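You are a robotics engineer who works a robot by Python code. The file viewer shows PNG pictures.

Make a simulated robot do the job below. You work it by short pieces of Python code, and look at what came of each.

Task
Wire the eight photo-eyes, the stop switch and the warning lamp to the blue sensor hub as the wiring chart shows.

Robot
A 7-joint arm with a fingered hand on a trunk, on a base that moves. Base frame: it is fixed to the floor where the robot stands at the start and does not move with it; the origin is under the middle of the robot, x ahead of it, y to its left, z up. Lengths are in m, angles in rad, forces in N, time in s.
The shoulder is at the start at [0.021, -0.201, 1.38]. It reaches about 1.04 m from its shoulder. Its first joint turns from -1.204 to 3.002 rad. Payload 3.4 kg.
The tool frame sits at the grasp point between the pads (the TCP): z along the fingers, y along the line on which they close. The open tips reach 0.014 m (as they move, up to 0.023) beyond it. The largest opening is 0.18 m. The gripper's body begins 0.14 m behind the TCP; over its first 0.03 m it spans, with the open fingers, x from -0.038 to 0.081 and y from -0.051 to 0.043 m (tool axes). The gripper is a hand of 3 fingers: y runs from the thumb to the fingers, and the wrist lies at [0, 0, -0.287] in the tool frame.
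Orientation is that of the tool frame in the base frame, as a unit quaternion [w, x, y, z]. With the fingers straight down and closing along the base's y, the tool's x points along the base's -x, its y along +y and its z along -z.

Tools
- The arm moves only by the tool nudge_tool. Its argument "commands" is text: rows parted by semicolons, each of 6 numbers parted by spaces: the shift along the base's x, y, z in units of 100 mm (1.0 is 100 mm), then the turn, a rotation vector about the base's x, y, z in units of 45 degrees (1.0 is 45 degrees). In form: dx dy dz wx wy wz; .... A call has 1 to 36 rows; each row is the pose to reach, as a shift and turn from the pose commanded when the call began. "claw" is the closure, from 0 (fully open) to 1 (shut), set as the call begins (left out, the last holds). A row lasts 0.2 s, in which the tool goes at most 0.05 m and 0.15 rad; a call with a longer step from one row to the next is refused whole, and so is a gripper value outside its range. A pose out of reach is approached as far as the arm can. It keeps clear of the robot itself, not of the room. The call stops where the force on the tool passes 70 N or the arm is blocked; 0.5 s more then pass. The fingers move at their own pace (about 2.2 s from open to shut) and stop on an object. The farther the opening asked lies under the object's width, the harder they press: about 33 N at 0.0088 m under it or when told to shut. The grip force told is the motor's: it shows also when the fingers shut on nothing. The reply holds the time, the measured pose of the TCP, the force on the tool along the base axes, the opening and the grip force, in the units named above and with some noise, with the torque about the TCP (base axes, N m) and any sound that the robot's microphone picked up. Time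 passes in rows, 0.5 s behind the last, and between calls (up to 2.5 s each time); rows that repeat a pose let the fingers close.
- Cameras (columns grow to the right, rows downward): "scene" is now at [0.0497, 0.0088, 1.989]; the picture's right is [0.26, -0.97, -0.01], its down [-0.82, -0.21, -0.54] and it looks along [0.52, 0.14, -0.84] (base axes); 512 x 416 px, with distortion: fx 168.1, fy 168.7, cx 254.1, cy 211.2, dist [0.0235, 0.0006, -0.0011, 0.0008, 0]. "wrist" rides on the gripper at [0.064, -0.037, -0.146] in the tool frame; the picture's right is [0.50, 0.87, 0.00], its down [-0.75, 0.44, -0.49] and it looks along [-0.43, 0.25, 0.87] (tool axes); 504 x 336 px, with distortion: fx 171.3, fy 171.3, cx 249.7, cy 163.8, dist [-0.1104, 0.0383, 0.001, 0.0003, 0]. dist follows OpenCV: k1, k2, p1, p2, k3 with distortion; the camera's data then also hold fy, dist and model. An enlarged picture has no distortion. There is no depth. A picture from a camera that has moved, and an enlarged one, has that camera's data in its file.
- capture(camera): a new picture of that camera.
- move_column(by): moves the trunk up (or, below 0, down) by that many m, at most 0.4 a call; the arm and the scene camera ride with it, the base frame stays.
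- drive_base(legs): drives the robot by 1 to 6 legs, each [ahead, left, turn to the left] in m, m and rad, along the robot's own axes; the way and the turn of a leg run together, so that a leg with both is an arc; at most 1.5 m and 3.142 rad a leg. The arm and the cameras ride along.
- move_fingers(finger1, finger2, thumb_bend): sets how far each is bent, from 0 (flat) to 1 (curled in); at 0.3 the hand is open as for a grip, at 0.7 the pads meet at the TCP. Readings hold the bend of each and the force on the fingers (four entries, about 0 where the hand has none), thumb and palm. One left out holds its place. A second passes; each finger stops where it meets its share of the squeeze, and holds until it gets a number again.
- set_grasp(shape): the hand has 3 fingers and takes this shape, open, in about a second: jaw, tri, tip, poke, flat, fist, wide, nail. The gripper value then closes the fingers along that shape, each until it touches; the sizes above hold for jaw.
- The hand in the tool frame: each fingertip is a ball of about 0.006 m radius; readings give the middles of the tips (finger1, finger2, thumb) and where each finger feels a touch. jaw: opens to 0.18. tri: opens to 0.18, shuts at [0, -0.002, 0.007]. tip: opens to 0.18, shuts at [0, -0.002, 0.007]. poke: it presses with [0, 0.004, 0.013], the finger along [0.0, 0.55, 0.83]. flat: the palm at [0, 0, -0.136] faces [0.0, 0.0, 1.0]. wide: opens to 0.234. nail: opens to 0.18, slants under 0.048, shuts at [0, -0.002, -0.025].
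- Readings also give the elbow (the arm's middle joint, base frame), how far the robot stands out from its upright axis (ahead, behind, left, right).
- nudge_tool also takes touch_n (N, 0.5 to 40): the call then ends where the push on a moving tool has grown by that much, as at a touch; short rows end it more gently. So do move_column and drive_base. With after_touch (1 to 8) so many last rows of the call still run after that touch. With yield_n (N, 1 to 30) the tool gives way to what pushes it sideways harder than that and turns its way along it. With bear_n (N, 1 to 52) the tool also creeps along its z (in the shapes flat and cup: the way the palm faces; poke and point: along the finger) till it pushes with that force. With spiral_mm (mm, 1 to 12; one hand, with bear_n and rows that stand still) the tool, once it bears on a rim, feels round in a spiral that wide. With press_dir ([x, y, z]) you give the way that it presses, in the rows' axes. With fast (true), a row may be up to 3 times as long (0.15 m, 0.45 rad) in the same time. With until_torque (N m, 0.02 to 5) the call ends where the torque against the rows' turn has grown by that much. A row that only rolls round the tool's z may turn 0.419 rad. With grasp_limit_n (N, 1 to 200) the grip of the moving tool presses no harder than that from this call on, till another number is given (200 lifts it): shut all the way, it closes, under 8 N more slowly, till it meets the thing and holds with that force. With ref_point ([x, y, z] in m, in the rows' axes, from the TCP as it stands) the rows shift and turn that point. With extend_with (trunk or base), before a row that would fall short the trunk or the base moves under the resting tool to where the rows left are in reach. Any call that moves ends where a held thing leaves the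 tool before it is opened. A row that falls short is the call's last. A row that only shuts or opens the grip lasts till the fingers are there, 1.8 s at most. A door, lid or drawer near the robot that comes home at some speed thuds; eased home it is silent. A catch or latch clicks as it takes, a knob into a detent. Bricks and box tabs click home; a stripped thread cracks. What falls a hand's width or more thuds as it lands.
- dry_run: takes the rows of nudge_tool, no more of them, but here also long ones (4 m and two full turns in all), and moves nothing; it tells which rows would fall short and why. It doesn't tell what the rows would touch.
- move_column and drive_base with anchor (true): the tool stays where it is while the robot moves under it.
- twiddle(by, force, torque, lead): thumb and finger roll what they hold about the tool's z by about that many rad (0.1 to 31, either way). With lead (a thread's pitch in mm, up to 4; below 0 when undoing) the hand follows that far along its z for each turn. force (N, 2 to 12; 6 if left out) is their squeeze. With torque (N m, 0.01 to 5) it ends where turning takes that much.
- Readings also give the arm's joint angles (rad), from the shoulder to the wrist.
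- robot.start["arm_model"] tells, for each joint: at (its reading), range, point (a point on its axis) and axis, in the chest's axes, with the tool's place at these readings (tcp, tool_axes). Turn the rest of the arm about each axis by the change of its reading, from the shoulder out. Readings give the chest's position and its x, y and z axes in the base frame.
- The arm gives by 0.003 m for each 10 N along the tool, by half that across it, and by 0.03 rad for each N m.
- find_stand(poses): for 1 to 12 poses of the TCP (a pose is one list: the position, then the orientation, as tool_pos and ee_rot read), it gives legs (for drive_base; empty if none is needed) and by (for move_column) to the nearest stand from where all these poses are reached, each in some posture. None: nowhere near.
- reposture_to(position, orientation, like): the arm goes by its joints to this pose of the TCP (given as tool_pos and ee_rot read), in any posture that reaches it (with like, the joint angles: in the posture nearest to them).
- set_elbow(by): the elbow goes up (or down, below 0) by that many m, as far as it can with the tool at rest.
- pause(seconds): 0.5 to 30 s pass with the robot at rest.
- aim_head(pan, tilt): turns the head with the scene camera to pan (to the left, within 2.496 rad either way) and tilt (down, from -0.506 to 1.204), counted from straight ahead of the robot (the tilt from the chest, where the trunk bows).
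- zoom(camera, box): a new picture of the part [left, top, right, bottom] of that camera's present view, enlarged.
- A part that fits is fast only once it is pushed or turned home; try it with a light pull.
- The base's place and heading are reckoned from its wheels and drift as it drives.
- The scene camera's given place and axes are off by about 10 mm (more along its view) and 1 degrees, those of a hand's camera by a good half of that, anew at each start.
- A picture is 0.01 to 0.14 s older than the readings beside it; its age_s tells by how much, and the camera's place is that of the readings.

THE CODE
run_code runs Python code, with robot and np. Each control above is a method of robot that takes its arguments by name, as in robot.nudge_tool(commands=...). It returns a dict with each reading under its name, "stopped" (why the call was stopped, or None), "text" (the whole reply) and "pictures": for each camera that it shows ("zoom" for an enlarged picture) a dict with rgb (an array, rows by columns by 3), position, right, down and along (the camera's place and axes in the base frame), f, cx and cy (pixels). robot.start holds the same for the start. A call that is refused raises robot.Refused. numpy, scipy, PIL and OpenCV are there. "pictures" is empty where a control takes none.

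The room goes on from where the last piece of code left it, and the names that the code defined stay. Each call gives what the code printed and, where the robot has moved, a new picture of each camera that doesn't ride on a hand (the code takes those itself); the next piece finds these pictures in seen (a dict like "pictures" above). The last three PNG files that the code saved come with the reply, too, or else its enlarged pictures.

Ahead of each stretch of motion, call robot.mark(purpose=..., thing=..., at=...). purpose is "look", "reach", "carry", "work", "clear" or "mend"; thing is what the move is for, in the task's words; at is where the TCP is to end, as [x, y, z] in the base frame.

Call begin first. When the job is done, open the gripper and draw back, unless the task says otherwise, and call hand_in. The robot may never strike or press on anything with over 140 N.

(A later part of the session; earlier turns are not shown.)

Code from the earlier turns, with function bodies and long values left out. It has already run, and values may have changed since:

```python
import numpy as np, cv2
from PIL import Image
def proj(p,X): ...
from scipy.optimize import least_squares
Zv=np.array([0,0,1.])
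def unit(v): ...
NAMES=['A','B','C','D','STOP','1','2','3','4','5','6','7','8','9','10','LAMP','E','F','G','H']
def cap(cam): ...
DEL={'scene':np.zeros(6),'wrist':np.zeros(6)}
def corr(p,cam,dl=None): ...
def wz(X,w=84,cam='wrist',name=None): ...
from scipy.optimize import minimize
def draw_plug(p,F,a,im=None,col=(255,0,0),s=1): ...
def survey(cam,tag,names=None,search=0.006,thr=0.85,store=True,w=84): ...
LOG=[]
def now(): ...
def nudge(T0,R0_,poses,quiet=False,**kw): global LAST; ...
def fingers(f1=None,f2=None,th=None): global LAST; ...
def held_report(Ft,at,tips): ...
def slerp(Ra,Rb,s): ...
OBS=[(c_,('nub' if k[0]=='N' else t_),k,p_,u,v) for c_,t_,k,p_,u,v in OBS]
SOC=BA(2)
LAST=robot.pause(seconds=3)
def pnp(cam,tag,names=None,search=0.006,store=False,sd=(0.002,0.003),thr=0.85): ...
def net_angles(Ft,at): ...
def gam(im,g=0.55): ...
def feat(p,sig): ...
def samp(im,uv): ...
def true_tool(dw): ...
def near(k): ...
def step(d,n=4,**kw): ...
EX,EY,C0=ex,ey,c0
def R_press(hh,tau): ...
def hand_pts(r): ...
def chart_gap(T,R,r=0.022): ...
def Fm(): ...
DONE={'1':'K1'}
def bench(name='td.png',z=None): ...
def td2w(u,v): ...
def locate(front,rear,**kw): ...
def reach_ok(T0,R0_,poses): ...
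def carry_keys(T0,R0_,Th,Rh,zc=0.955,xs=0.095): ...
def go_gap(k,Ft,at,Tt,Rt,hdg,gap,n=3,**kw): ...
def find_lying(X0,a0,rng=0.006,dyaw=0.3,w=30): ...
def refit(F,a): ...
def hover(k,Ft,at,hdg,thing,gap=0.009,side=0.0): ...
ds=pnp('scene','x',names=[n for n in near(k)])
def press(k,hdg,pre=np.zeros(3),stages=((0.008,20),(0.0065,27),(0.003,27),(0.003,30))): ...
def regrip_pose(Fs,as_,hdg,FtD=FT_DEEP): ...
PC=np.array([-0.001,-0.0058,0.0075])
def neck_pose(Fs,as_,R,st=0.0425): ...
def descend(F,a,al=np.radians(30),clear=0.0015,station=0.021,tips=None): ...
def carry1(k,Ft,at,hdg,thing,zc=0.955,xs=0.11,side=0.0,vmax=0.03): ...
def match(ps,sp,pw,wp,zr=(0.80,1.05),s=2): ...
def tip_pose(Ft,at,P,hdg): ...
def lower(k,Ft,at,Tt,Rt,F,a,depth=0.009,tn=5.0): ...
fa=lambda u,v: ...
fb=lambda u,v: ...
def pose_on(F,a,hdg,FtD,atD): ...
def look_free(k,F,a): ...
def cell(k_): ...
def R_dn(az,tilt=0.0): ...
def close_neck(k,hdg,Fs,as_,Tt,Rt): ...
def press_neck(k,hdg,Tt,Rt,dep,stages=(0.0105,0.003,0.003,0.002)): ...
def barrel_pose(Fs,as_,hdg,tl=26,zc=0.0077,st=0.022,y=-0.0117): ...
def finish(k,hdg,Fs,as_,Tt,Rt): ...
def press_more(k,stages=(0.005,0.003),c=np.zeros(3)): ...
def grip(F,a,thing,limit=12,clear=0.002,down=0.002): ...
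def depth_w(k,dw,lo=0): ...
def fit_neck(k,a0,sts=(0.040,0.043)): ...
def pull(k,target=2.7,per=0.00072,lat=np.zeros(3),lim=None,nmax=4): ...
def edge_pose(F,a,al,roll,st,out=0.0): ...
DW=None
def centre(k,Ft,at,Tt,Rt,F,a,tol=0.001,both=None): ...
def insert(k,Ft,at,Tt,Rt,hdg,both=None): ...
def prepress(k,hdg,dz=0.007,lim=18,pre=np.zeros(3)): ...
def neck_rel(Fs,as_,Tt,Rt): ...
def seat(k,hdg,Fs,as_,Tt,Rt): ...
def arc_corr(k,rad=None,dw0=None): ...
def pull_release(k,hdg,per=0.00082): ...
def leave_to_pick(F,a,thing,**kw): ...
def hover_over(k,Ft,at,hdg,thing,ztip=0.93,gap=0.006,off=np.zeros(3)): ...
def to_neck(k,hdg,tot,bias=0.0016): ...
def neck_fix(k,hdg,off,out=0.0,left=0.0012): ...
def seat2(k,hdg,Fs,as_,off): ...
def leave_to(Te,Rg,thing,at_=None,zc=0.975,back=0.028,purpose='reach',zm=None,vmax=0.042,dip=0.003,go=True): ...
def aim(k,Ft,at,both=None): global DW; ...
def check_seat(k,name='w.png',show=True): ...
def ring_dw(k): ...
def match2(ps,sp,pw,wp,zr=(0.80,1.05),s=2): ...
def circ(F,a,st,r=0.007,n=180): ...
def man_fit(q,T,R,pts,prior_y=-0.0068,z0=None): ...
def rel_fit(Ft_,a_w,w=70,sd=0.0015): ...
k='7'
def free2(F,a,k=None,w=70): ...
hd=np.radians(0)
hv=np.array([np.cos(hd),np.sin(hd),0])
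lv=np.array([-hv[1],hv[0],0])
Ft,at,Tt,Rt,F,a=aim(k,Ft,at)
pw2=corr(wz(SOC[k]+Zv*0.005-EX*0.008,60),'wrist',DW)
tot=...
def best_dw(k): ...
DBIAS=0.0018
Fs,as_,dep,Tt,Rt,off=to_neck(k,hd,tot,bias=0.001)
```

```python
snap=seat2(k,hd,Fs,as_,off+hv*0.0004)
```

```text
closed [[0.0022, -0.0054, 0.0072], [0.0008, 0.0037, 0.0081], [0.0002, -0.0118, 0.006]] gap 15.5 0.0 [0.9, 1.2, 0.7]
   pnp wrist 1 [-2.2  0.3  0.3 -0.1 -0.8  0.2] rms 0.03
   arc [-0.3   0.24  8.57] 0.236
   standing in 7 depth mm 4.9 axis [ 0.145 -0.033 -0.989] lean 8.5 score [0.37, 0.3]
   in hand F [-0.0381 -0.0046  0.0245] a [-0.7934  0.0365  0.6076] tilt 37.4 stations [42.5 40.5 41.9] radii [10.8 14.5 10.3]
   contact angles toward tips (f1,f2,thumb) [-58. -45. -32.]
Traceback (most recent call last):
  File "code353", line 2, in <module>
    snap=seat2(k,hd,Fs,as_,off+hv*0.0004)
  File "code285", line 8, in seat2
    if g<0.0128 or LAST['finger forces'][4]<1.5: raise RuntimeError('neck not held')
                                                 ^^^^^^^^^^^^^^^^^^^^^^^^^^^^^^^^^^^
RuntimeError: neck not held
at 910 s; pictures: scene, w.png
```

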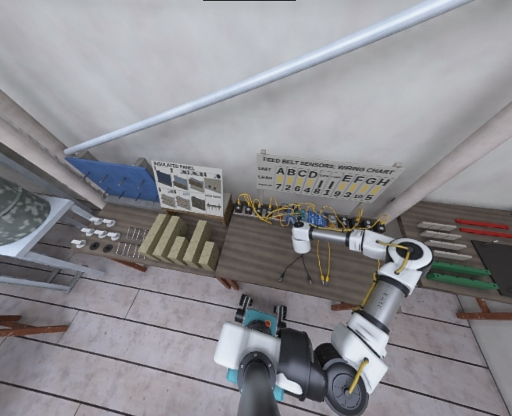

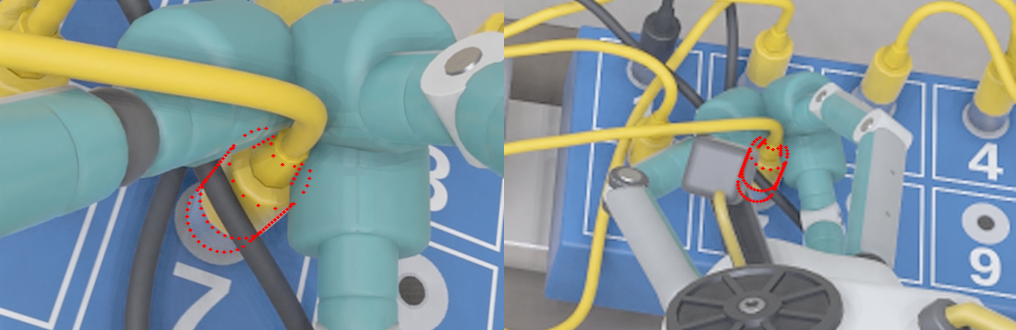

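```python
robot.mark(purpose='mend',thing='regrip the neck of the plug in socket 7',at=LAST['tool_pos'])
fingers(0.70,0.70,0.61)
DBIAS=0.0
Fs,as_,dep,Tt,Rt=check_seat(k,name='s.png')
off0=neck_pose(Fs,as_,Rt)-Tt; off,a_=neck_rel(Fs,as_,Tt,Rt); print((off0*1000).round(1),(off*1000).round(1),a_)
```

```text
t: 910.6 | tool_pos: [0.7555, 0.1438, 0.9161] | force: [-0.5, 0.0, 0.6] | mean force: [0.39, 0.09, 0.1] | ft_torque: [0.01, 0.01, 0.02] | grip_force: 0.1 | bend: [0.7, 0.7, 0.61] | finger forces: [0.1, 0.0, 0.0, 0.0, 0.1, 0.0] | joint angles: [1.895, 0.548, -2.149, 1.983, -2.717, 1.175, 0.354]
   tips [[0.0054, 0.0031, 0.007], [-0.0063, 0.0043, 0.0074], [-0.0003, -0.026, 0.007]] gap 0.015
   pnp wrist 2 [-2.2  0.3 -0.1 -0.1 -0.6 -0.1] rms 0.1
   standing in 7 depth mm 6.1 axis [ 0.    -0.115 -0.993] lean 6.6 score [0.49, 0.3]
   in hand F [-0.0396 -0.0043  0.0276] a [-0.8674  0.1188  0.4832] tilt 28.9 stations [48.1 37.6 46.6] radii [13.8 13.2 16.3]
   contact angles toward tips (f1,f2,thumb) [-20.  -1.  -5.]
   free fit [-0.0397 -0.0043  0.0273] [-0.8698  0.114   0.4801] 0.5 neck offset tool [-1.7 -3.4 -0.6] world [-1.3  3.4 -1.2]
[-1.3  3.5 -1.3] [-1.3  3.4 -1.2] [-0.0034 -0.111  -0.9938]
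at 929 s; pictures: scene, s.png, w.png
```

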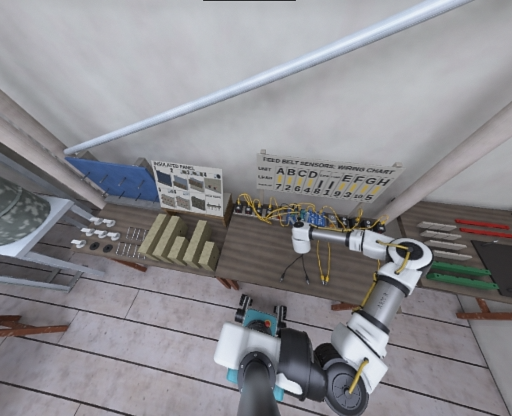

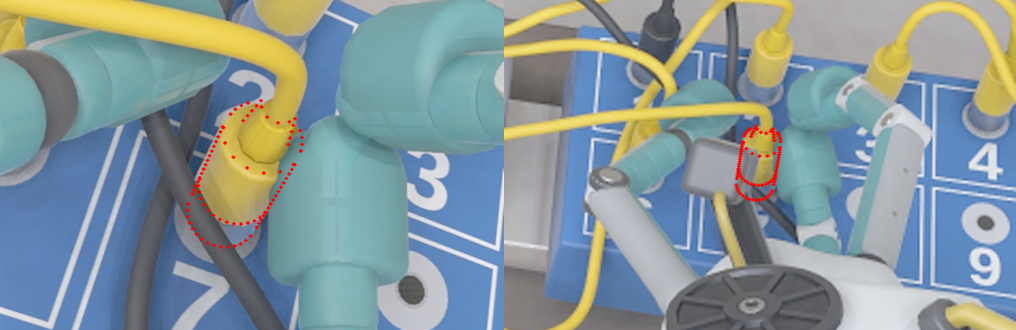

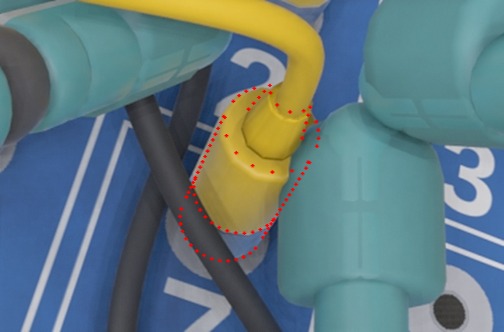

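```python
def ring_obs(n,dw0,view):
    uv=proj(view,SOC[n])[0]
    if not (25<uv[0]<480 and 25<uv[1]<312): return None
    raw=wz(SOC[n],60); p=corr(raw,'wrist',dw0); im=p['rgb'].astype(np.float32); g=cv2.GaussianBlur(im.min(2),(0,0),1.0); sat=cv2.GaussianBlur((im.max(2)-im.min(2))/(im.max(2)+5),(0,0),1.0)
    th=np.linspace(0,2*np.pi,72,endpoint=False); U=np.stack([np.cos(th),np.sin(th),0*th],1)
    def vals(x):
        c=SOC[n]+[x[0]*1e-3,x[1]*1e-3,0]; pi_=proj(p,c+U*0.0086); po=proj(p,c+U*0.0094)
        i=samp(g,pi_); o=samp(g,po); return np.clip((i-o)/(i+o+5),0,0.6)*(samp(sat,pi_)<0.22)
    c=[np.array([i,j]) for i in np.arange(-3,3.1,0.5) for j in np.arange(-3,3.1,0.5)]; c.sort(key=lambda x:-vals(x).mean())
    r=min((minimize(lambda x:-vals(x).mean(),x,method='Nelder-Mead',options=dict(initial_simplex=np.vstack([x,x+np.eye(2)*0.3]),xatol=0.01,fatol=1e-5)) for x in c[:2]),key=lambda r:r.fun)
    v=vals(r.x); frac=(v>max(0.08,0.5*np.percentile(v,85))).mean()
    if frac<0.33: return None
    return n,raw,proj(p,SOC[n]+[r.x[0]*1e-3,r.x[1]*1e-3,0])[0],frac,r.x
def pnp2(k,verbose=True,nmax=0.20):
    view=corr(cap('wrist'),'wrist'); dw0=DEL['wrist']
    obs=[o for o in (ring_obs(n,dw0,view) for n in NAMES if np.linalg.norm(SOC[n]-SOC[k])<nmax) if o]
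    def f(x):
        r=[]
        for n,raw,uv,frac,_ in obs:
            q=corr(raw,'wrist',dw0+x); d=np.linalg.norm(SOC[n]-q['position']); r+=list((proj(q,SOC[n])[0]-uv)/(0.00018*raw['f']/d/np.sqrt(frac)))
        return np.r_[r,x[:3]/0.002,x[3:]/0.004]
    s=least_squares(f,np.zeros(6),x_scale=0.001,loss='soft_l1')
    C=np.linalg.inv(s.jac.T@s.jac)
    if verbose: print('   pnp2',[(o[0],round(o[3],2)) for o in obs],(s.x*1000).round(1),'sd',(np.sqrt(np.diag(C))[:3]*1000).round(1),'res',np.round(s.fun[:-6],1))
    return dw0+s.x,len(obs)
dw,n=pnp2(k)
Tt,Rt=true_tool(dw); print(Tt,now()[0])
q=corr(wz(SOC[k]+[0,0,0.028],84),'wrist',dw)
Fs,as_,dep,sc_,q=depth_w(k,dw,lo=3); off=Fs-as_*0.0425-(Tt+Rt@PC); print(dep,as_,sc_,'neck out %.1f left %.1f up %.1f'%(off@hv*1e3,off@lv*1e3,off[2]*1e3))
Image.fromarray(draw_plug(q,Fs,as_,gam(q['rgb'],0.8))).resize((1008,672),Image.LANCZOS).save('w.png')
```

```text
pnp2 [('D', np.float64(0.67)), ('STOP', np.float64(0.68)), ('4', np.float64(0.35)), ('7', np.float64(0.43)), ('8', np.float64(0.71)), ('9', np.float64(1.0)), ('10', np.float64(1.0))] [-1.8  0.4 -0.5  1.  -2.6 -0.4] sd [0.5 0.7 0.2] res [-0.  -0.  -0.1  0.2  0.3 -0.5  0.6 -0.3 -0.3  0.   0.1  0.1 -0.3  0.2]
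[0.7566 0.145  0.9161] [0.7576 0.143  0.9168]
6.152991686161278 [-0.0025 -0.1183 -0.993 ] 0.5121410093847634 neck out -1.0 left 3.7 up -1.8
at 946 s; pictures: w.png
```

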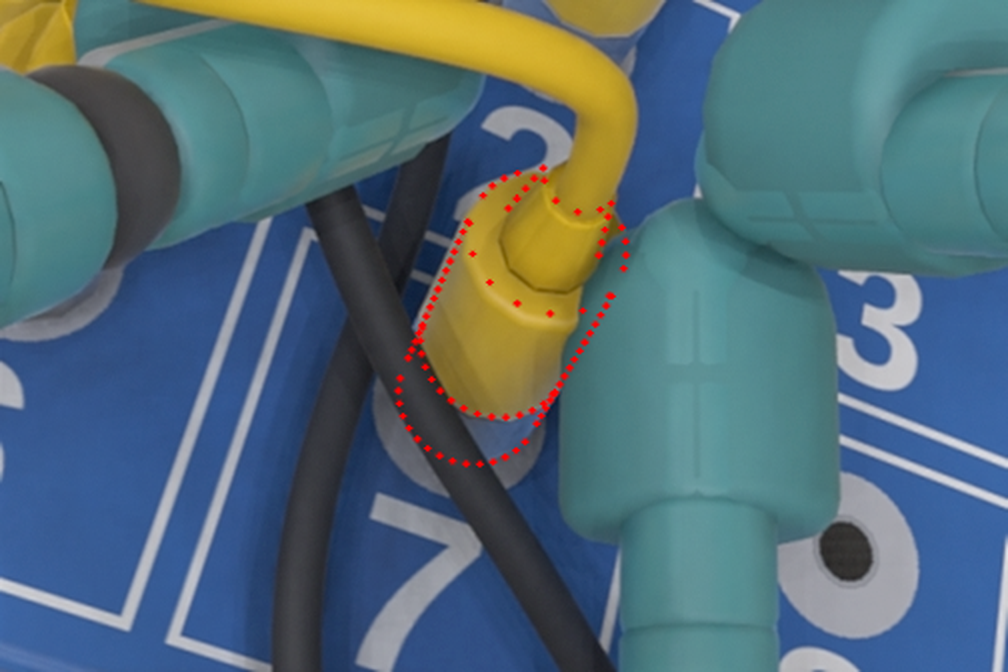

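```python
def best_dw(k):
    dw,n=pnp2(k,verbose=False)
    if n<3: dw,x,p_=arc_corr(k,rad=0.009,dw0=dw)
    print('   rings',n,((dw-DEL['wrist'])*1000).round(1))
    return dw
def neck_meas(k):
    dw=best_dw(k); Tt,Rt=true_tool(dw); Fs,as_,dep,sc_,q=depth_w(k,dw,lo=3); off=Fs-as_*0.0425-(Tt+Rt@PC)
    hv=unit(Rt[:,2]*[1,1,0]); lv=np.array([-hv[1],hv[0],0])
    print('   depth %.1f'%dep,as_,round(sc_,2),'neck out %.1f left %.1f up %.1f'%(off@hv*1e3,off@lv*1e3,off[2]*1e3))
    Image.fromarray(draw_plug(q,Fs,as_,gam(q['rgb'],0.8))).save('w.png'); return Fs,as_,dep,Tt,Rt,off
T0,R0_=now(); d=-hv*0.002+lv*0.0018-Zv*0.001
nudge(T0,R0_,[(T0+d,R0_)],quiet=True); print(LAST['tool_pos'])
Fs,as_,dep,Tt,Rt,off=neck_meas(k)
```

```text
[0.7546, 0.147, 0.9175]
   rings 5 [ 0.4  0.9  0.5  0.5 -2.8  0.3]
   depth 5.2 [-0.0049 -0.147  -0.9891] 0.52 neck out 0.5 left 3.5 up -0.3
at 948 s; pictures: scene, w.png
```

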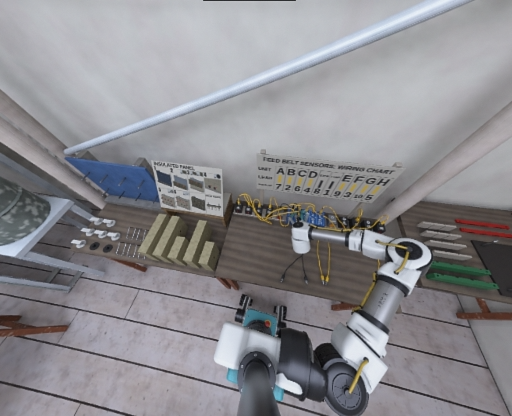

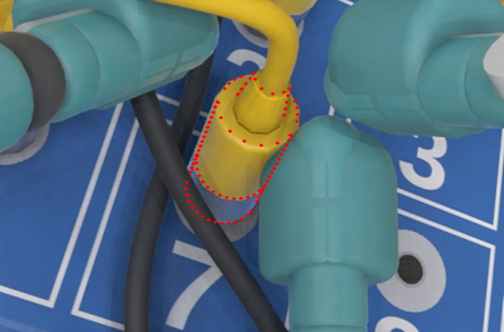

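```python
T0,R0_=now()
nudge(T0,R0_,[(T0,R0_)]*6,claw=1.0,grasp_limit_n=10); print(LAST['fingertips'])
Fs,as_,dep,Tt,Rt,off=neck_meas(k)
```

```text
t: 949.5 | tool_pos: [0.7544, 0.1468, 0.9176] | force: [0.3, 0.4, 1.6] | mean force: [-0.17, -0.23, 0.61] | ft_torque: [-0.03, 0.03, 0.0] | grip_force: 9.5 | bend: [0.71, 0.71, 0.65] | finger forces: [0.0, 0.0, 0.0, 0.0, 6.2, 0.1] | joint angles: [1.894, 0.545, -2.147, 1.984, -2.717, 1.18, 0.356]
   touch: [-, -, [0.0003, -0.0114, 0.006]]
   joints allow a turn about the tool's z of: [3.142, -3.84]
[[0.0038, -0.0011, 0.0077], [-0.0027, 0.0021, 0.0081], [0.0007, -0.0151, 0.0073]]
   rings 5 [ 0.4  0.9  0.4  0.3 -2.5  0.3]
   depth 1.3 [ 0.0053  0.0228 -0.9997] 0.25 neck out -0.2 left -4.6 up 3.5
at 950 s; pictures: scene, w.png
```

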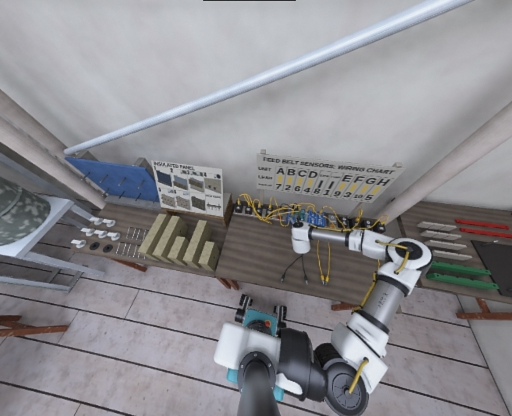

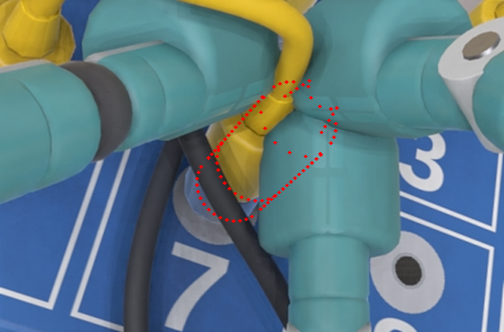

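```python
c2=(neck_pose(SOC[k],-Zv,Rt)-Tt)*[1,1,0]; print((c2*1000).round(1)); cc=c2-lv*0.0012+hv*0.0003
T0,R0_=now(); robot.mark(purpose='work',thing='press plug home in socket '+k,at=(T0+cc-Zv*0.008).tolist())
d=-Zv*0.009
nudge(T0,R0_,[(T0+cc*min(1,2*s)+d*s**1.4,R0_) for s in (0.2,0.4,0.6,0.8,1)]); print(LAST['fingertips'])
dw=best_dw(k); Tt,Rt=true_tool(dw); print(((neck_pose(SOC[k],-Zv,Rt)-Tt)*1000).round(1))
q=corr(wz(SOC[k]+Zv*0.02,84),'wrist',dw); Image.fromarray(draw_plug(q,SOC[k]+Zv*0.0045,-Zv,gam(q['rgb'],0.8))).save('w.png')
```

```text
[ 0.1 -3.4 -0. ]
t: 951.2 | tool_pos: [0.7555, 0.1428, 0.9119] | force: [0.3, 0.0, 11.8] | ft_torque: [0.09, -0.08, 0.01] | grip_force: 10.1 | bend: [0.71, 0.71, 0.65] | finger forces: [0.1, 0.0, 0.0, 0.1, 8.2, 0.0] | joint angles: [1.881, 0.546, -2.161, 1.977, -2.747, 1.171, 0.375]
   touch: [-, -, [-0.0012, -0.0106, 0.0053]]
   joints allow a turn about the tool's z of: [3.142, -3.84]
[[0.0038, -0.0011, 0.0077], [-0.0033, 0.0018, 0.0066], [-0.0008, -0.0156, 0.006]]
   rings 5 [-0.8 -0.2 -0.3  1.1 -4.   0.1]
[-0.7  0.7  1.2]
at 952 s; pictures: scene, w.png
```

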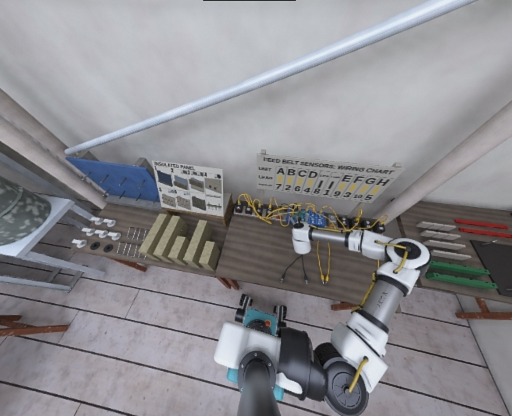

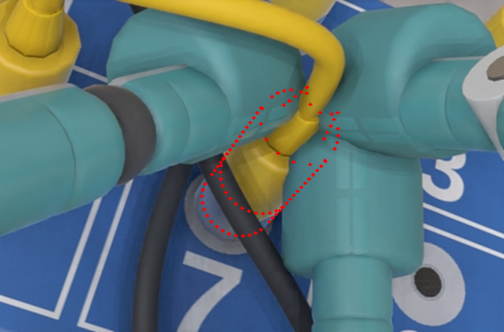

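```python
print(LAST.get('heard'))
snap=press_more(k,stages=(0.003,)); print(snap,LAST['fingertips'])
dw=best_dw(k); q=corr(wz(SOC[k]+Zv*0.008,44),'wrist',dw); Image.fromarray(np.hstack([gam(q['rgb'],0.8),draw_plug(q,SOC[k]-Zv*0.0005,-Zv,gam(q['rgb'],0.8))])).save('w.png')
```

```text
None
t: 952.4 | tool_pos: [0.7562, 0.1433, 0.9092] | force: [0.0, 0.5, 10.3] | ft_torque: [0.1, -0.03, -0.03] | grip_force: 10.1 | bend: [0.71, 0.71, 0.65] | finger forces: [0.0, 0.0, 0.0, 0.1, 8.1, 0.0] | joint angles: [1.874, 0.546, -2.161, 1.976, -2.752, 1.171, 0.379]
   touch: [-, -, [-0.0013, -0.0108, 0.0064]]
   joints allow a turn about the tool's z of: [3.142, -3.84]
False [[0.0038, -0.0011, 0.0077], [-0.0033, 0.0018, 0.0066], [-0.0008, -0.0156, 0.006]]
   rings 5 [-1.   1.  -0.6  0.2 -3.2 -1.3]
at 953 s; pictures: scene, w.png
```

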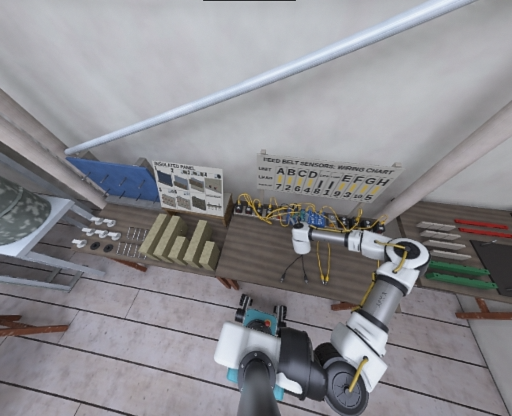

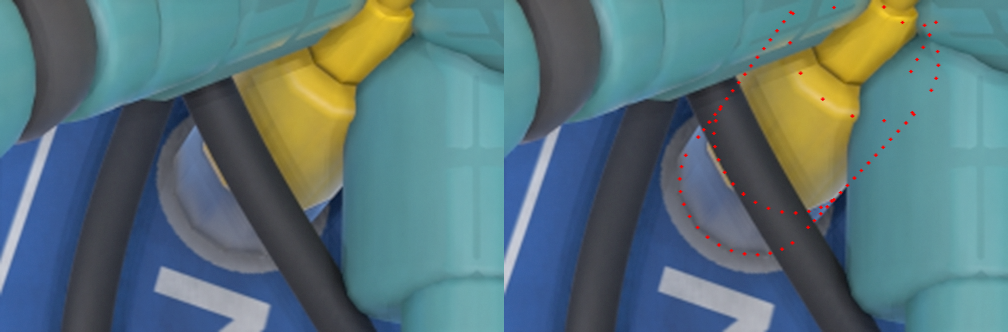

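```python
print([l for l in LOG[-1].split('\n') if 'heard' in l],[l for l in LOG[-2].split('\n') if 'heard' in l])
snap=press_more(k,stages=(0.004,),c=-lv*0.0005); print(snap,LAST['fingertips'])
dw=best_dw(k); q=corr(wz(SOC[k]+Zv*0.008,44),'wrist',dw); Image.fromarray(np.hstack([gam(q['rgb'],0.8),draw_plug(q,SOC[k]-Zv*0.0005,-Zv,gam(q['rgb'],0.8))])).save('w.png')
```

```text
[] []
t: 953.7 | tool_pos: [0.7566, 0.1419, 0.9054] | force: [3.1, 1.2, 10.3] | ft_torque: [0.08, -0.02, -0.02] | grip_force: 10.0 | bend: [0.71, 0.72, 0.66] | finger forces: [0.0, 0.0, 0.0, 0.0, 9.6, 0.0] | joint angles: [1.864, 0.545, -2.162, 1.969, -2.765, 1.169, 0.382]
   touch: [-, -, [-0.0006, -0.0099, 0.0062]]
   joints allow a turn about the tool's z of: [3.142, -3.84]
False [[0.0054, -0.004, 0.0076], [0.0022, 0.0034, 0.0059], [0.0001, -0.0141, 0.0063]]
   rings 5 [-0.9 -0.  -0.1  1.  -2.7 -0.9]
at 954 s; pictures: scene, w.png
```

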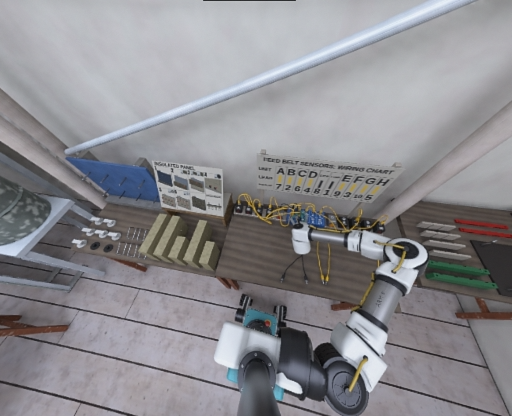

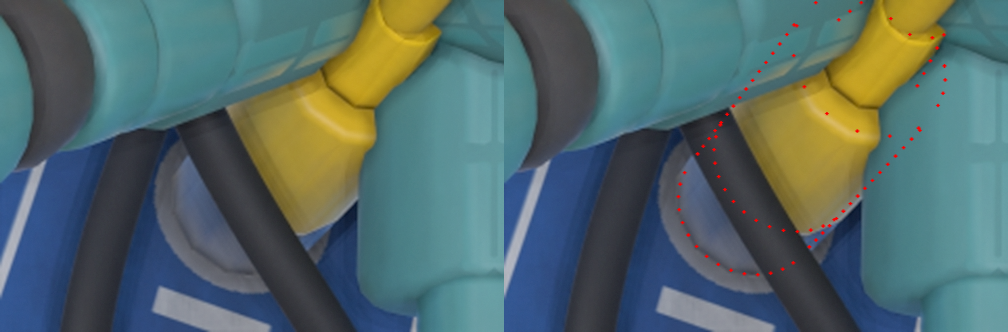

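```python
T0,R0_=now(); robot.mark(purpose='work',thing='light pull on plug in socket '+k,at=(T0+Zv*0.004).tolist())
d=Zv*0.0105-hv*0.0012+lv*0.001
nudge(T0,R0_,[(T0+d*s,R0_) for s in (0.55,1,1,1)]); print(LAST['fingertips'])
dw=best_dw(k); q=corr(wz(SOC[k]+Zv*0.008,44),'wrist',dw); Image.fromarray(np.hstack([gam(q['rgb'],0.8),draw_plug(q,SOC[k]-Zv*0.0005,-Zv,gam(q['rgb'],0.8))])).save('w.png')
```

```text
t: 955.1 | tool_pos: [0.7559, 0.1416, 0.9093] | force: [4.4, 0.5, -0.5] | mean force: [3.94, 0.37, -0.1] | ft_torque: [0.03, 0.0, -0.02] | grip_force: 10.1 | bend: [0.73, 0.72, 0.67] | finger forces: [0.1, 0.0, 0.0, 0.0, 0.0, 0.0] | joint angles: [1.878, 0.548, -2.157, 1.981, -2.74, 1.176, 0.368]
   joints allow a turn about the tool's z of: [3.142, -3.84]
[[-0.0008, -0.007, 0.006], [0.0037, 0.0039, 0.007], [0.0002, -0.0121, 0.0058]]
   rings 6 [-1.2  0.2  0.2  1.1 -2.3 -1.2]
at 955 s; pictures: scene, w.png
```

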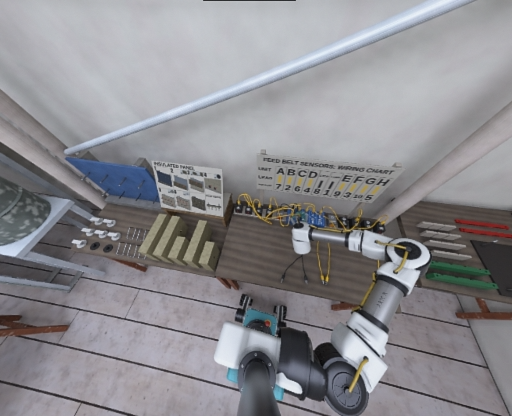

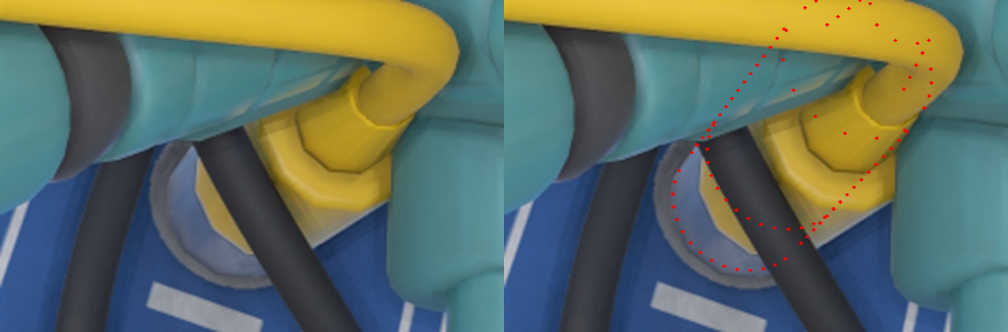

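```python
robot.mark(purpose='clear',thing='plug in socket '+k,at=LAST['tool_pos'])
fingers(0.70,0.70,0.61)
Fs,as_,dep,Tt,Rt,off=neck_meas(k)
dw=best_dw(k); q=corr(wz(SOC[k]+Zv*0.012,50),'wrist',dw); Image.fromarray(np.hstack([gam(q['rgb'],0.8),draw_plug(q,SOC[k]-Zv*0.0005,-Zv,gam(q['rgb'],0.8))])).save('a.png')
```

```text
t: 956.4 | tool_pos: [0.7533, 0.1425, 0.9097] | force: [-0.3, -0.1, 0.5] | mean force: [1.25, 0.02, -0.25] | ft_torque: [-0.02, 0.0, 0.0] | grip_force: 0.6 | bend: [0.7, 0.7, 0.61] | finger forces: [0.1, 1.2, 0.0, 0.1, 0.1, 0.0] | joint angles: [1.88, 0.55, -2.157, 1.984, -2.74, 1.176, 0.368]
   touch: [-, [-0.0033, -0.0002, 0.0097], -]
   tips [[0.0062, 0.003, 0.0066], [-0.0046, 0.0029, 0.0081], [-0.0003, -0.0263, 0.0067]] gap 0.0147
   rings 7 [-0.7 -0.2 -0.1  0.9 -1.4  0.4]
   depth 9.7 [ 0.0051 -0.0686 -0.9976] 0.6 neck out 1.1 left 3.7 up 1.6
   rings 7 [-0.7 -0.3 -0.1  0.8 -1.3  0.6]
at 959 s; pictures: scene, w.png, a.png
```

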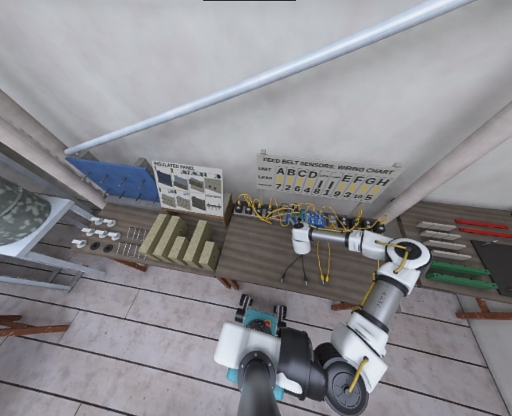

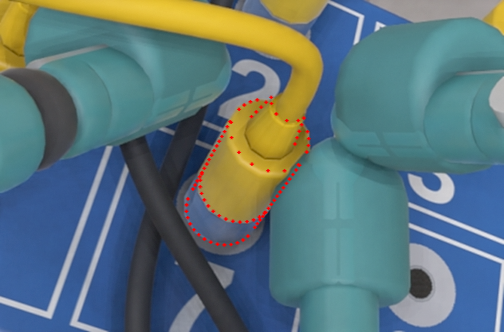

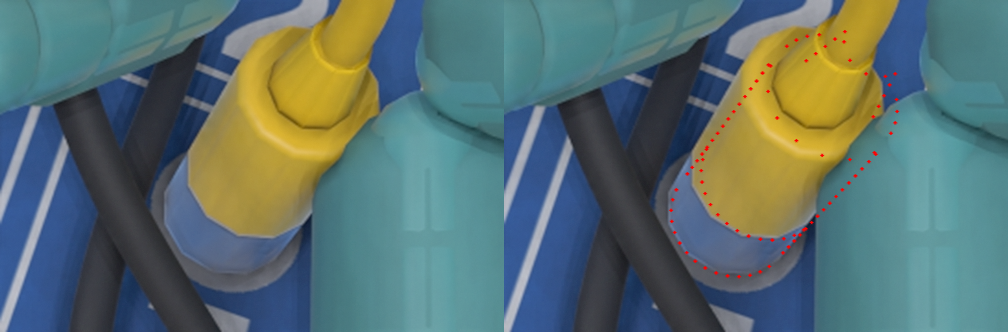

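```python
dw=best_dw(k); Tt,Rt=true_tool(dw)
Fz=SOC[k]-Zv*0.0005
Tg,Rg=barrel_pose(Fz,-Zv,hd,tl=28,zc=0.0074,st=0.0265,y=-0.0112); d=Tg-Tt; print((d*1000).round(1))
robot.mark(purpose='reach',thing='barrel of the plug in socket 7',at=Tg.tolist())
nudge(Tt,Rt,[(Tt+d*[0.6,0.9,0.1],slerp(Rt,Rg,0.5)),(Tt+d*[1,1,0.6],Rg),(Tg,Rg)])
dw=best_dw(k); Tt,Rt=true_tool(dw); Fs,as_,dep,sc_,q=depth_w(k,dw,lo=7); print(dep,as_,(Tg-Tt)*1000); held_report(Rt.T@(Fs-Tt),Rt.T@as_,LAST['fingertips']); net_angles(Rt.T@(Fs-Tt),Rt.T@as_)
Image.fromarray(draw_plug(q,Fs,as_,gam(q['rgb'],0.8))).save('w.png')
```

```text
rings 7 [-0.7 -0.3 -0.1  0.7 -1.4  0.6]
[  0.8  -4.6 -15.7]
t: 960.2 | tool_pos: [0.7536, 0.139, 0.8957] | force: [-0.6, -0.5, 0.0] | ft_torque: [0.01, 0.0, -0.01] | grip_force: 0.1 | bend: [0.7, 0.7, 0.61] | finger forces: [0.0, 0.0, 0.0, 0.0, 0.0, 0.0] | joint angles: [1.841, 0.548, -2.166, 1.977, -2.8, 1.194, 0.387]
   joints allow a turn about the tool's z of: [2.967, -3.84]
   rings 6 [-1.9  0.3 -0.   1.5 -1.8 -2. ]
9.061201264153123 [ 0.0203 -0.0701 -0.9973] [ 0.1862 -0.6358 -0.515 ]
   in hand F [-0.0229 -0.0107  0.0198] a [-0.8711  0.0648  0.4868] tilt 29.1 stations [30.9 19.6 27. ] radii [16.  14.9 13.8]
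   contact angles toward tips (f1,f2,thumb) [-11.   5.   3.]
at 960 s; pictures: scene, w.png
```

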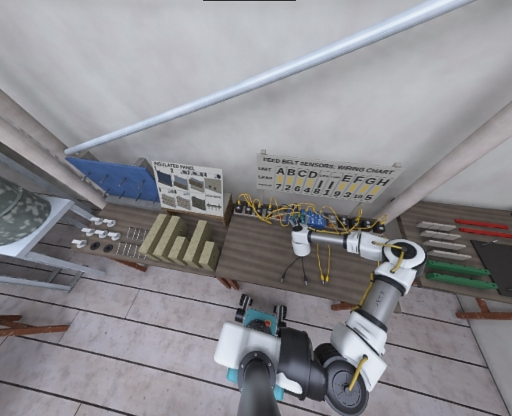

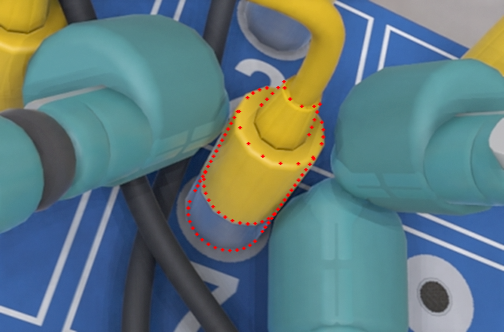

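```python
T0,R0_=now(); robot.mark(purpose='work',thing='press plug home in socket '+k,at=(T0-Zv*0.002).tolist())
nudge(T0,R0_,[(T0,R0_)]*4,claw=1.0,grasp_limit_n=14); print(LAST['fingertips'])
dw=best_dw(k); Tt,Rt=true_tool(dw); Fs,as_,dep,sc_,q=depth_w(k,dw,lo=7); print(dep,as_); held_report(Rt.T@(Fs-Tt),Rt.T@as_,LAST['fingertips']); net_angles(Rt.T@(Fs-Tt),Rt.T@as_)
T0,R0_=now(); c=as_*[1,1,0]*0.036; d=-Zv*0.008-hv*0.0008
nudge(T0,R0_,[(T0+c*min(1,2*s)+d*s,R0_) for s in (0.25,0.5,0.75,1,1)]); print(LAST['fingertips'])
dw=best_dw(k); Tt,Rt=true_tool(dw); Fs,as_,dep,sc_,q=depth_w(k,dw,lo=7); print(dep,as_); held_report(Rt.T@(Fs-Tt),Rt.T@as_,LAST['fingertips']); net_angles(Rt.T@(Fs-Tt),Rt.T@as_)
Image.fromarray(draw_plug(q,Fs,as_,gam(q['rgb'],0.8))).save('w.png')
```

```text
t: 961.2 | tool_pos: [0.7535, 0.1373, 0.8931] | force: [0.1, 0.5, 0.3] | mean force: [-0.2, 0.35, 0.33] | ft_torque: [0.02, -0.01, -0.06] | grip_force: 14.4 | bend: [0.71, 0.71, 0.62] | finger forces: [0.0, 0.2, 0.0, 0.0, 13.1, 0.0] | joint angles: [1.84, 0.546, -2.166, 1.977, -2.8, 1.192, 0.387]
   touch: [-, -, [0.0007, -0.0169, 0.0063]]
   joints allow a turn about the tool's z of: [2.967, -3.84]
[[0.0044, -0.0001, 0.0068], [-0.0031, 0.0009, 0.0076], [-0.0002, -0.0217, 0.0058]]
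   rings 6 [-2.1  0.2 -0.1  1.2 -0.5 -1.9]
9.729200849919064 [ 0.0237 -0.0037 -0.9997]
   in hand F [-0.023  -0.0105  0.0198] a [-0.8709 -0.0031  0.4915] tilt 29.4 stations [30.3 23.3 26.7] radii [10.5 11.3 11.4]
   contact angles toward tips (f1,f2,thumb) [-14.   5.   1.]
t: 962.7 | tool_pos: [0.7549, 0.1398, 0.8922] | force: [-0.2, 2.0, 9.9] | ft_torque: [0.18, -0.06, 0.01] | grip_force: 13.8 | bend: [0.7, 0.71, 0.62] | finger forces: [0.1, 0.0, 0.0, 0.0, 15.2, 0.0] | joint angles: [1.827, 0.546, -2.168, 1.97, -2.819, 1.192, 0.4]
   touch: [-, -, [-0.0001, -0.0177, 0.0063]]
   joints allow a turn about the tool's z of: [2.793, -3.84]
[[0.0057, 0.0001, 0.0079], [-0.0018, 0.001, 0.009], [0.0006, -0.0207, 0.0058]]
   rings 5 [-0.2  0.1  0.1  1.2 -1.3 -0.1]
10.2289260254601 [ 0.0138 -0.0086 -0.9999]
   in hand F [-0.0215 -0.0098  0.0182] a [-0.8789  0.0083  0.4769] tilt 28.5 stations [28.7 21.6 25.4] radii [10.8 11.  10.7]
   contact angles toward tips (f1,f2,thumb) [-16.   3.  -0.]
at 963 s; pictures: scene, w.png
```

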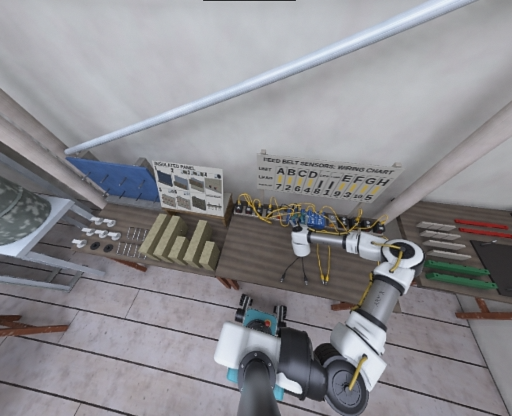

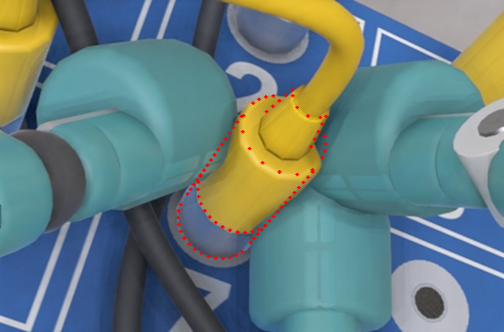

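```python
T0,R0_=now(); robot.mark(purpose='work',thing='light pull on plug in socket '+k,at=(T0+Zv*0.002).tolist())
d=Zv*0.0095+hv*0.0008+lv*0.0008
nudge(T0,R0_,[(T0+d*s,R0_) for s in (0.55,1,1,1)],quiet=True); print(Fm(),LAST['force'],LAST['tool_pos'],LAST.get('heard'))
for i in range(2):
    if Fm()[2]<-2.4: break
    dz=np.clip((Fm()[2]+3.0)*0.0006,0.0008,0.002)
    nudge(T0,R0_,[(T0+Zv*dz,R0_)]*3,quiet=True); print(Fm(),LAST['force'],LAST['tool_pos'],LAST.get('heard'))
dw=best_dw(k); Tt,Rt=true_tool(dw); Fs,as_,dep,sc_,q=depth_w(k,dw,lo=4); print(dep,as_)
Image.fromarray(draw_plug(q,Fs,as_,gam(q['rgb'],0.8))).save('w.png')
```

```text
[-0.49  0.99 -2.91] [0.4, 0.1, -5.1] [0.7549, 0.138, 0.8946] None
   rings 6 [-1.6 -0.5  0.   1.3  0.  -1.4]
10.240150916265065 [ 0.0011 -0.0026 -1.    ]
at 964 s; pictures: scene, w.png
```

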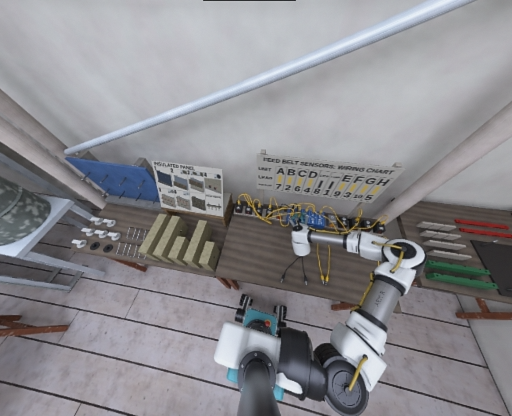

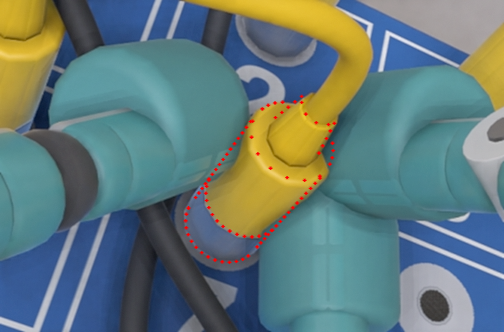

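```python
robot.mark(purpose='clear',thing='plug in socket '+k,at=LAST['tool_pos'])
fingers(0.70,0.70,0.61)
Fs,as_,dep,Tt,Rt,off=neck_meas(k)
if dep>9: DONE['7']='L3'
out=bench()
pw=corr(cap('wrist'),'wrist',best_dw(k)); Image.fromarray(gam(pw['rgb'],0.8)).resize((1008,672),Image.LANCZOS).save('a.png')
```

```text
t: 964.5 | tool_pos: [0.7556, 0.1387, 0.8969] | force: [-0.3, -0.7, -0.3] | mean force: [0.05, 0.19, -1.71] | ft_torque: [-0.01, -0.03, -0.01] | grip_force: 0.0 | bend: [0.7, 0.7, 0.61] | finger forces: [0.0, 0.0, 0.1, 0.0, 0.0, 0.1] | joint angles: [1.843, 0.546, -2.164, 1.976, -2.796, 1.192, 0.386]
   tips [[0.0056, 0.0036, 0.0081], [-0.0063, 0.003, 0.0067], [0.0008, -0.0263, 0.0067]] gap 0.0152
   rings 7 [ 0.5 -0.7  0.   2.  -0.4 -0.6]
   depth 10.0 [ 0.004  0.005 -1.   ] 0.65 neck out -0.8 left 4.2 up 15.1
   rings 7 [ 0.5 -0.7  0.   2.  -0.3 -0.6]
at 965 s; pictures: scene, w.png, td.png, a.png
```

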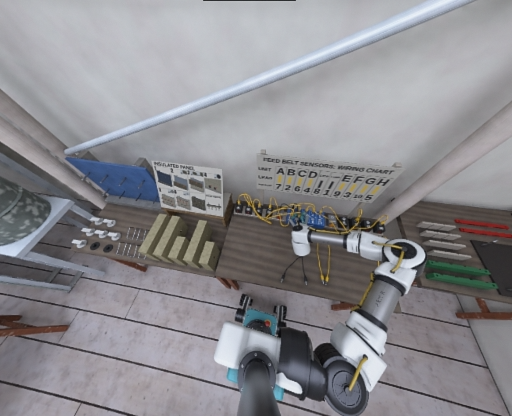

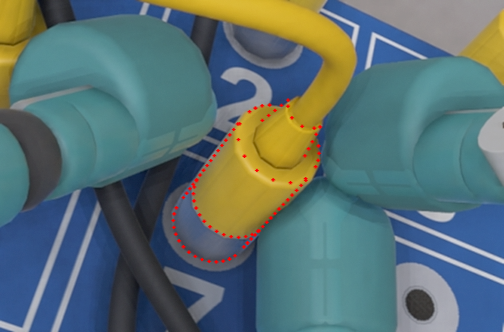

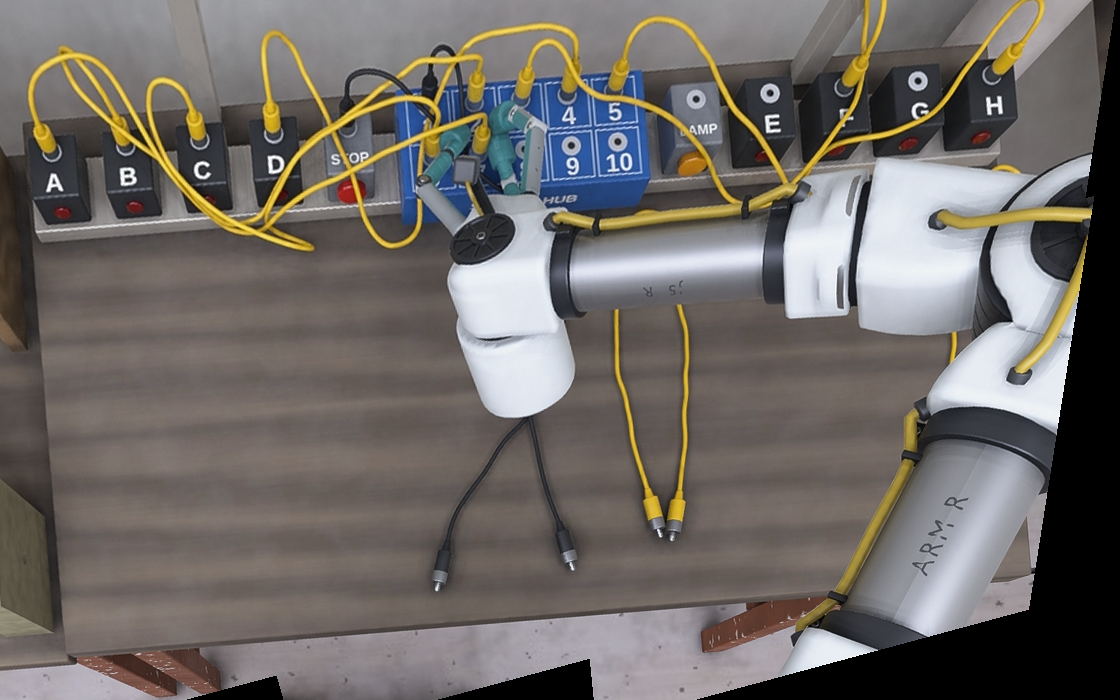

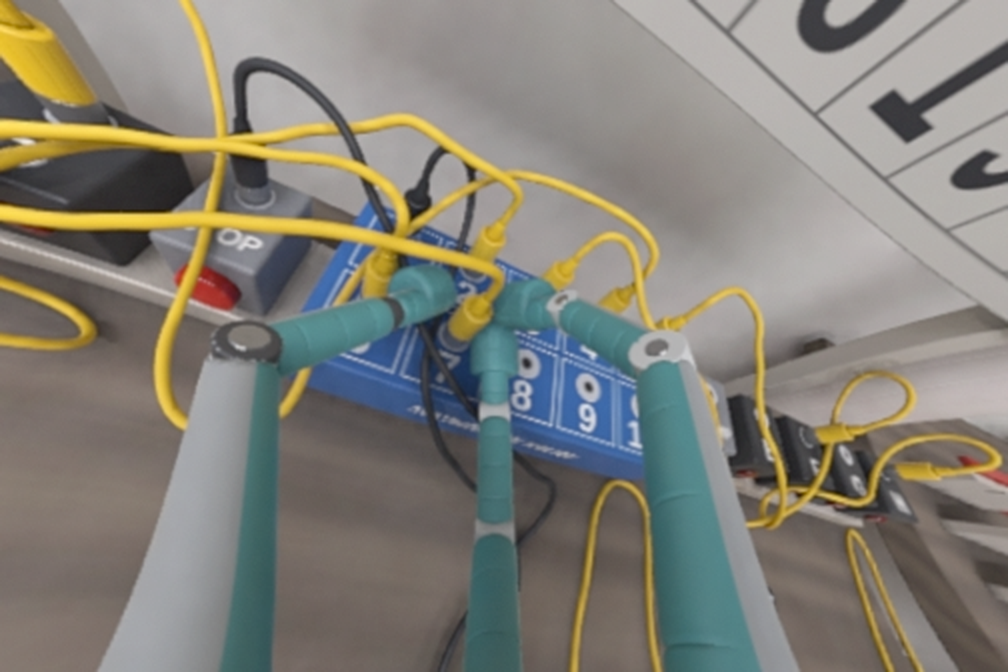

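```python
Fp,ap=locate((571,560),(562,529))
thing='free plug of the STOP lead'
Tg,Rg=leave_to_pick(Fp,ap,thing,zc=0.92,dip=0.0,back=0.05,zm=0.895)
F2,a2,s=refit(Fp,ap); print(LAST['fingertips'])
z=corr(wz([0.70,0.14,0.85],70,'scene'),'scene',ds); Image.fromarray(z['rgb']).resize((1024,832),Image.LANCZOS).save('s.png')
pw=corr(cap('wrist'),'wrist'); Image.fromarray(gam(pw['rgb'],0.7)).resize((1008,672),Image.LANCZOS).save('a.png')
```

```text
scene fit [0.3879 0.0494 0.8078] [-0.9569 -0.2904  0.    ] 0.46
chart gap 128 rows 16
t: 968.2 | tool_pos: [0.4161, 0.045, 0.842] | force: [0.5, -0.1, -0.2] | ft_torque: [0.03, -0.01, -0.04] | grip_force: 0.1 | bend: [0.7, 0.7, 0.61] | finger forces: [0.1, 0.1, 0.1, 0.1, 0.0, 0.0] | joint angles: [1.861, 0.744, -2.182, 1.892, -1.321, 1.452, -0.82]
   joints allow a turn about the tool's z of: [3.84, -2.094]
hover fit [0.3878 0.0497 0.8078] [-0.9599 -0.2803  0.    ] 0.49 shift [-0.1  0.4  0. ]
[[0.0056, 0.0036, 0.0081], [-0.0063, 0.003, 0.0067], [0.0008, -0.0269, 0.0073]]
at 968 s; pictures: scene, w.png, s.png, a.png
```

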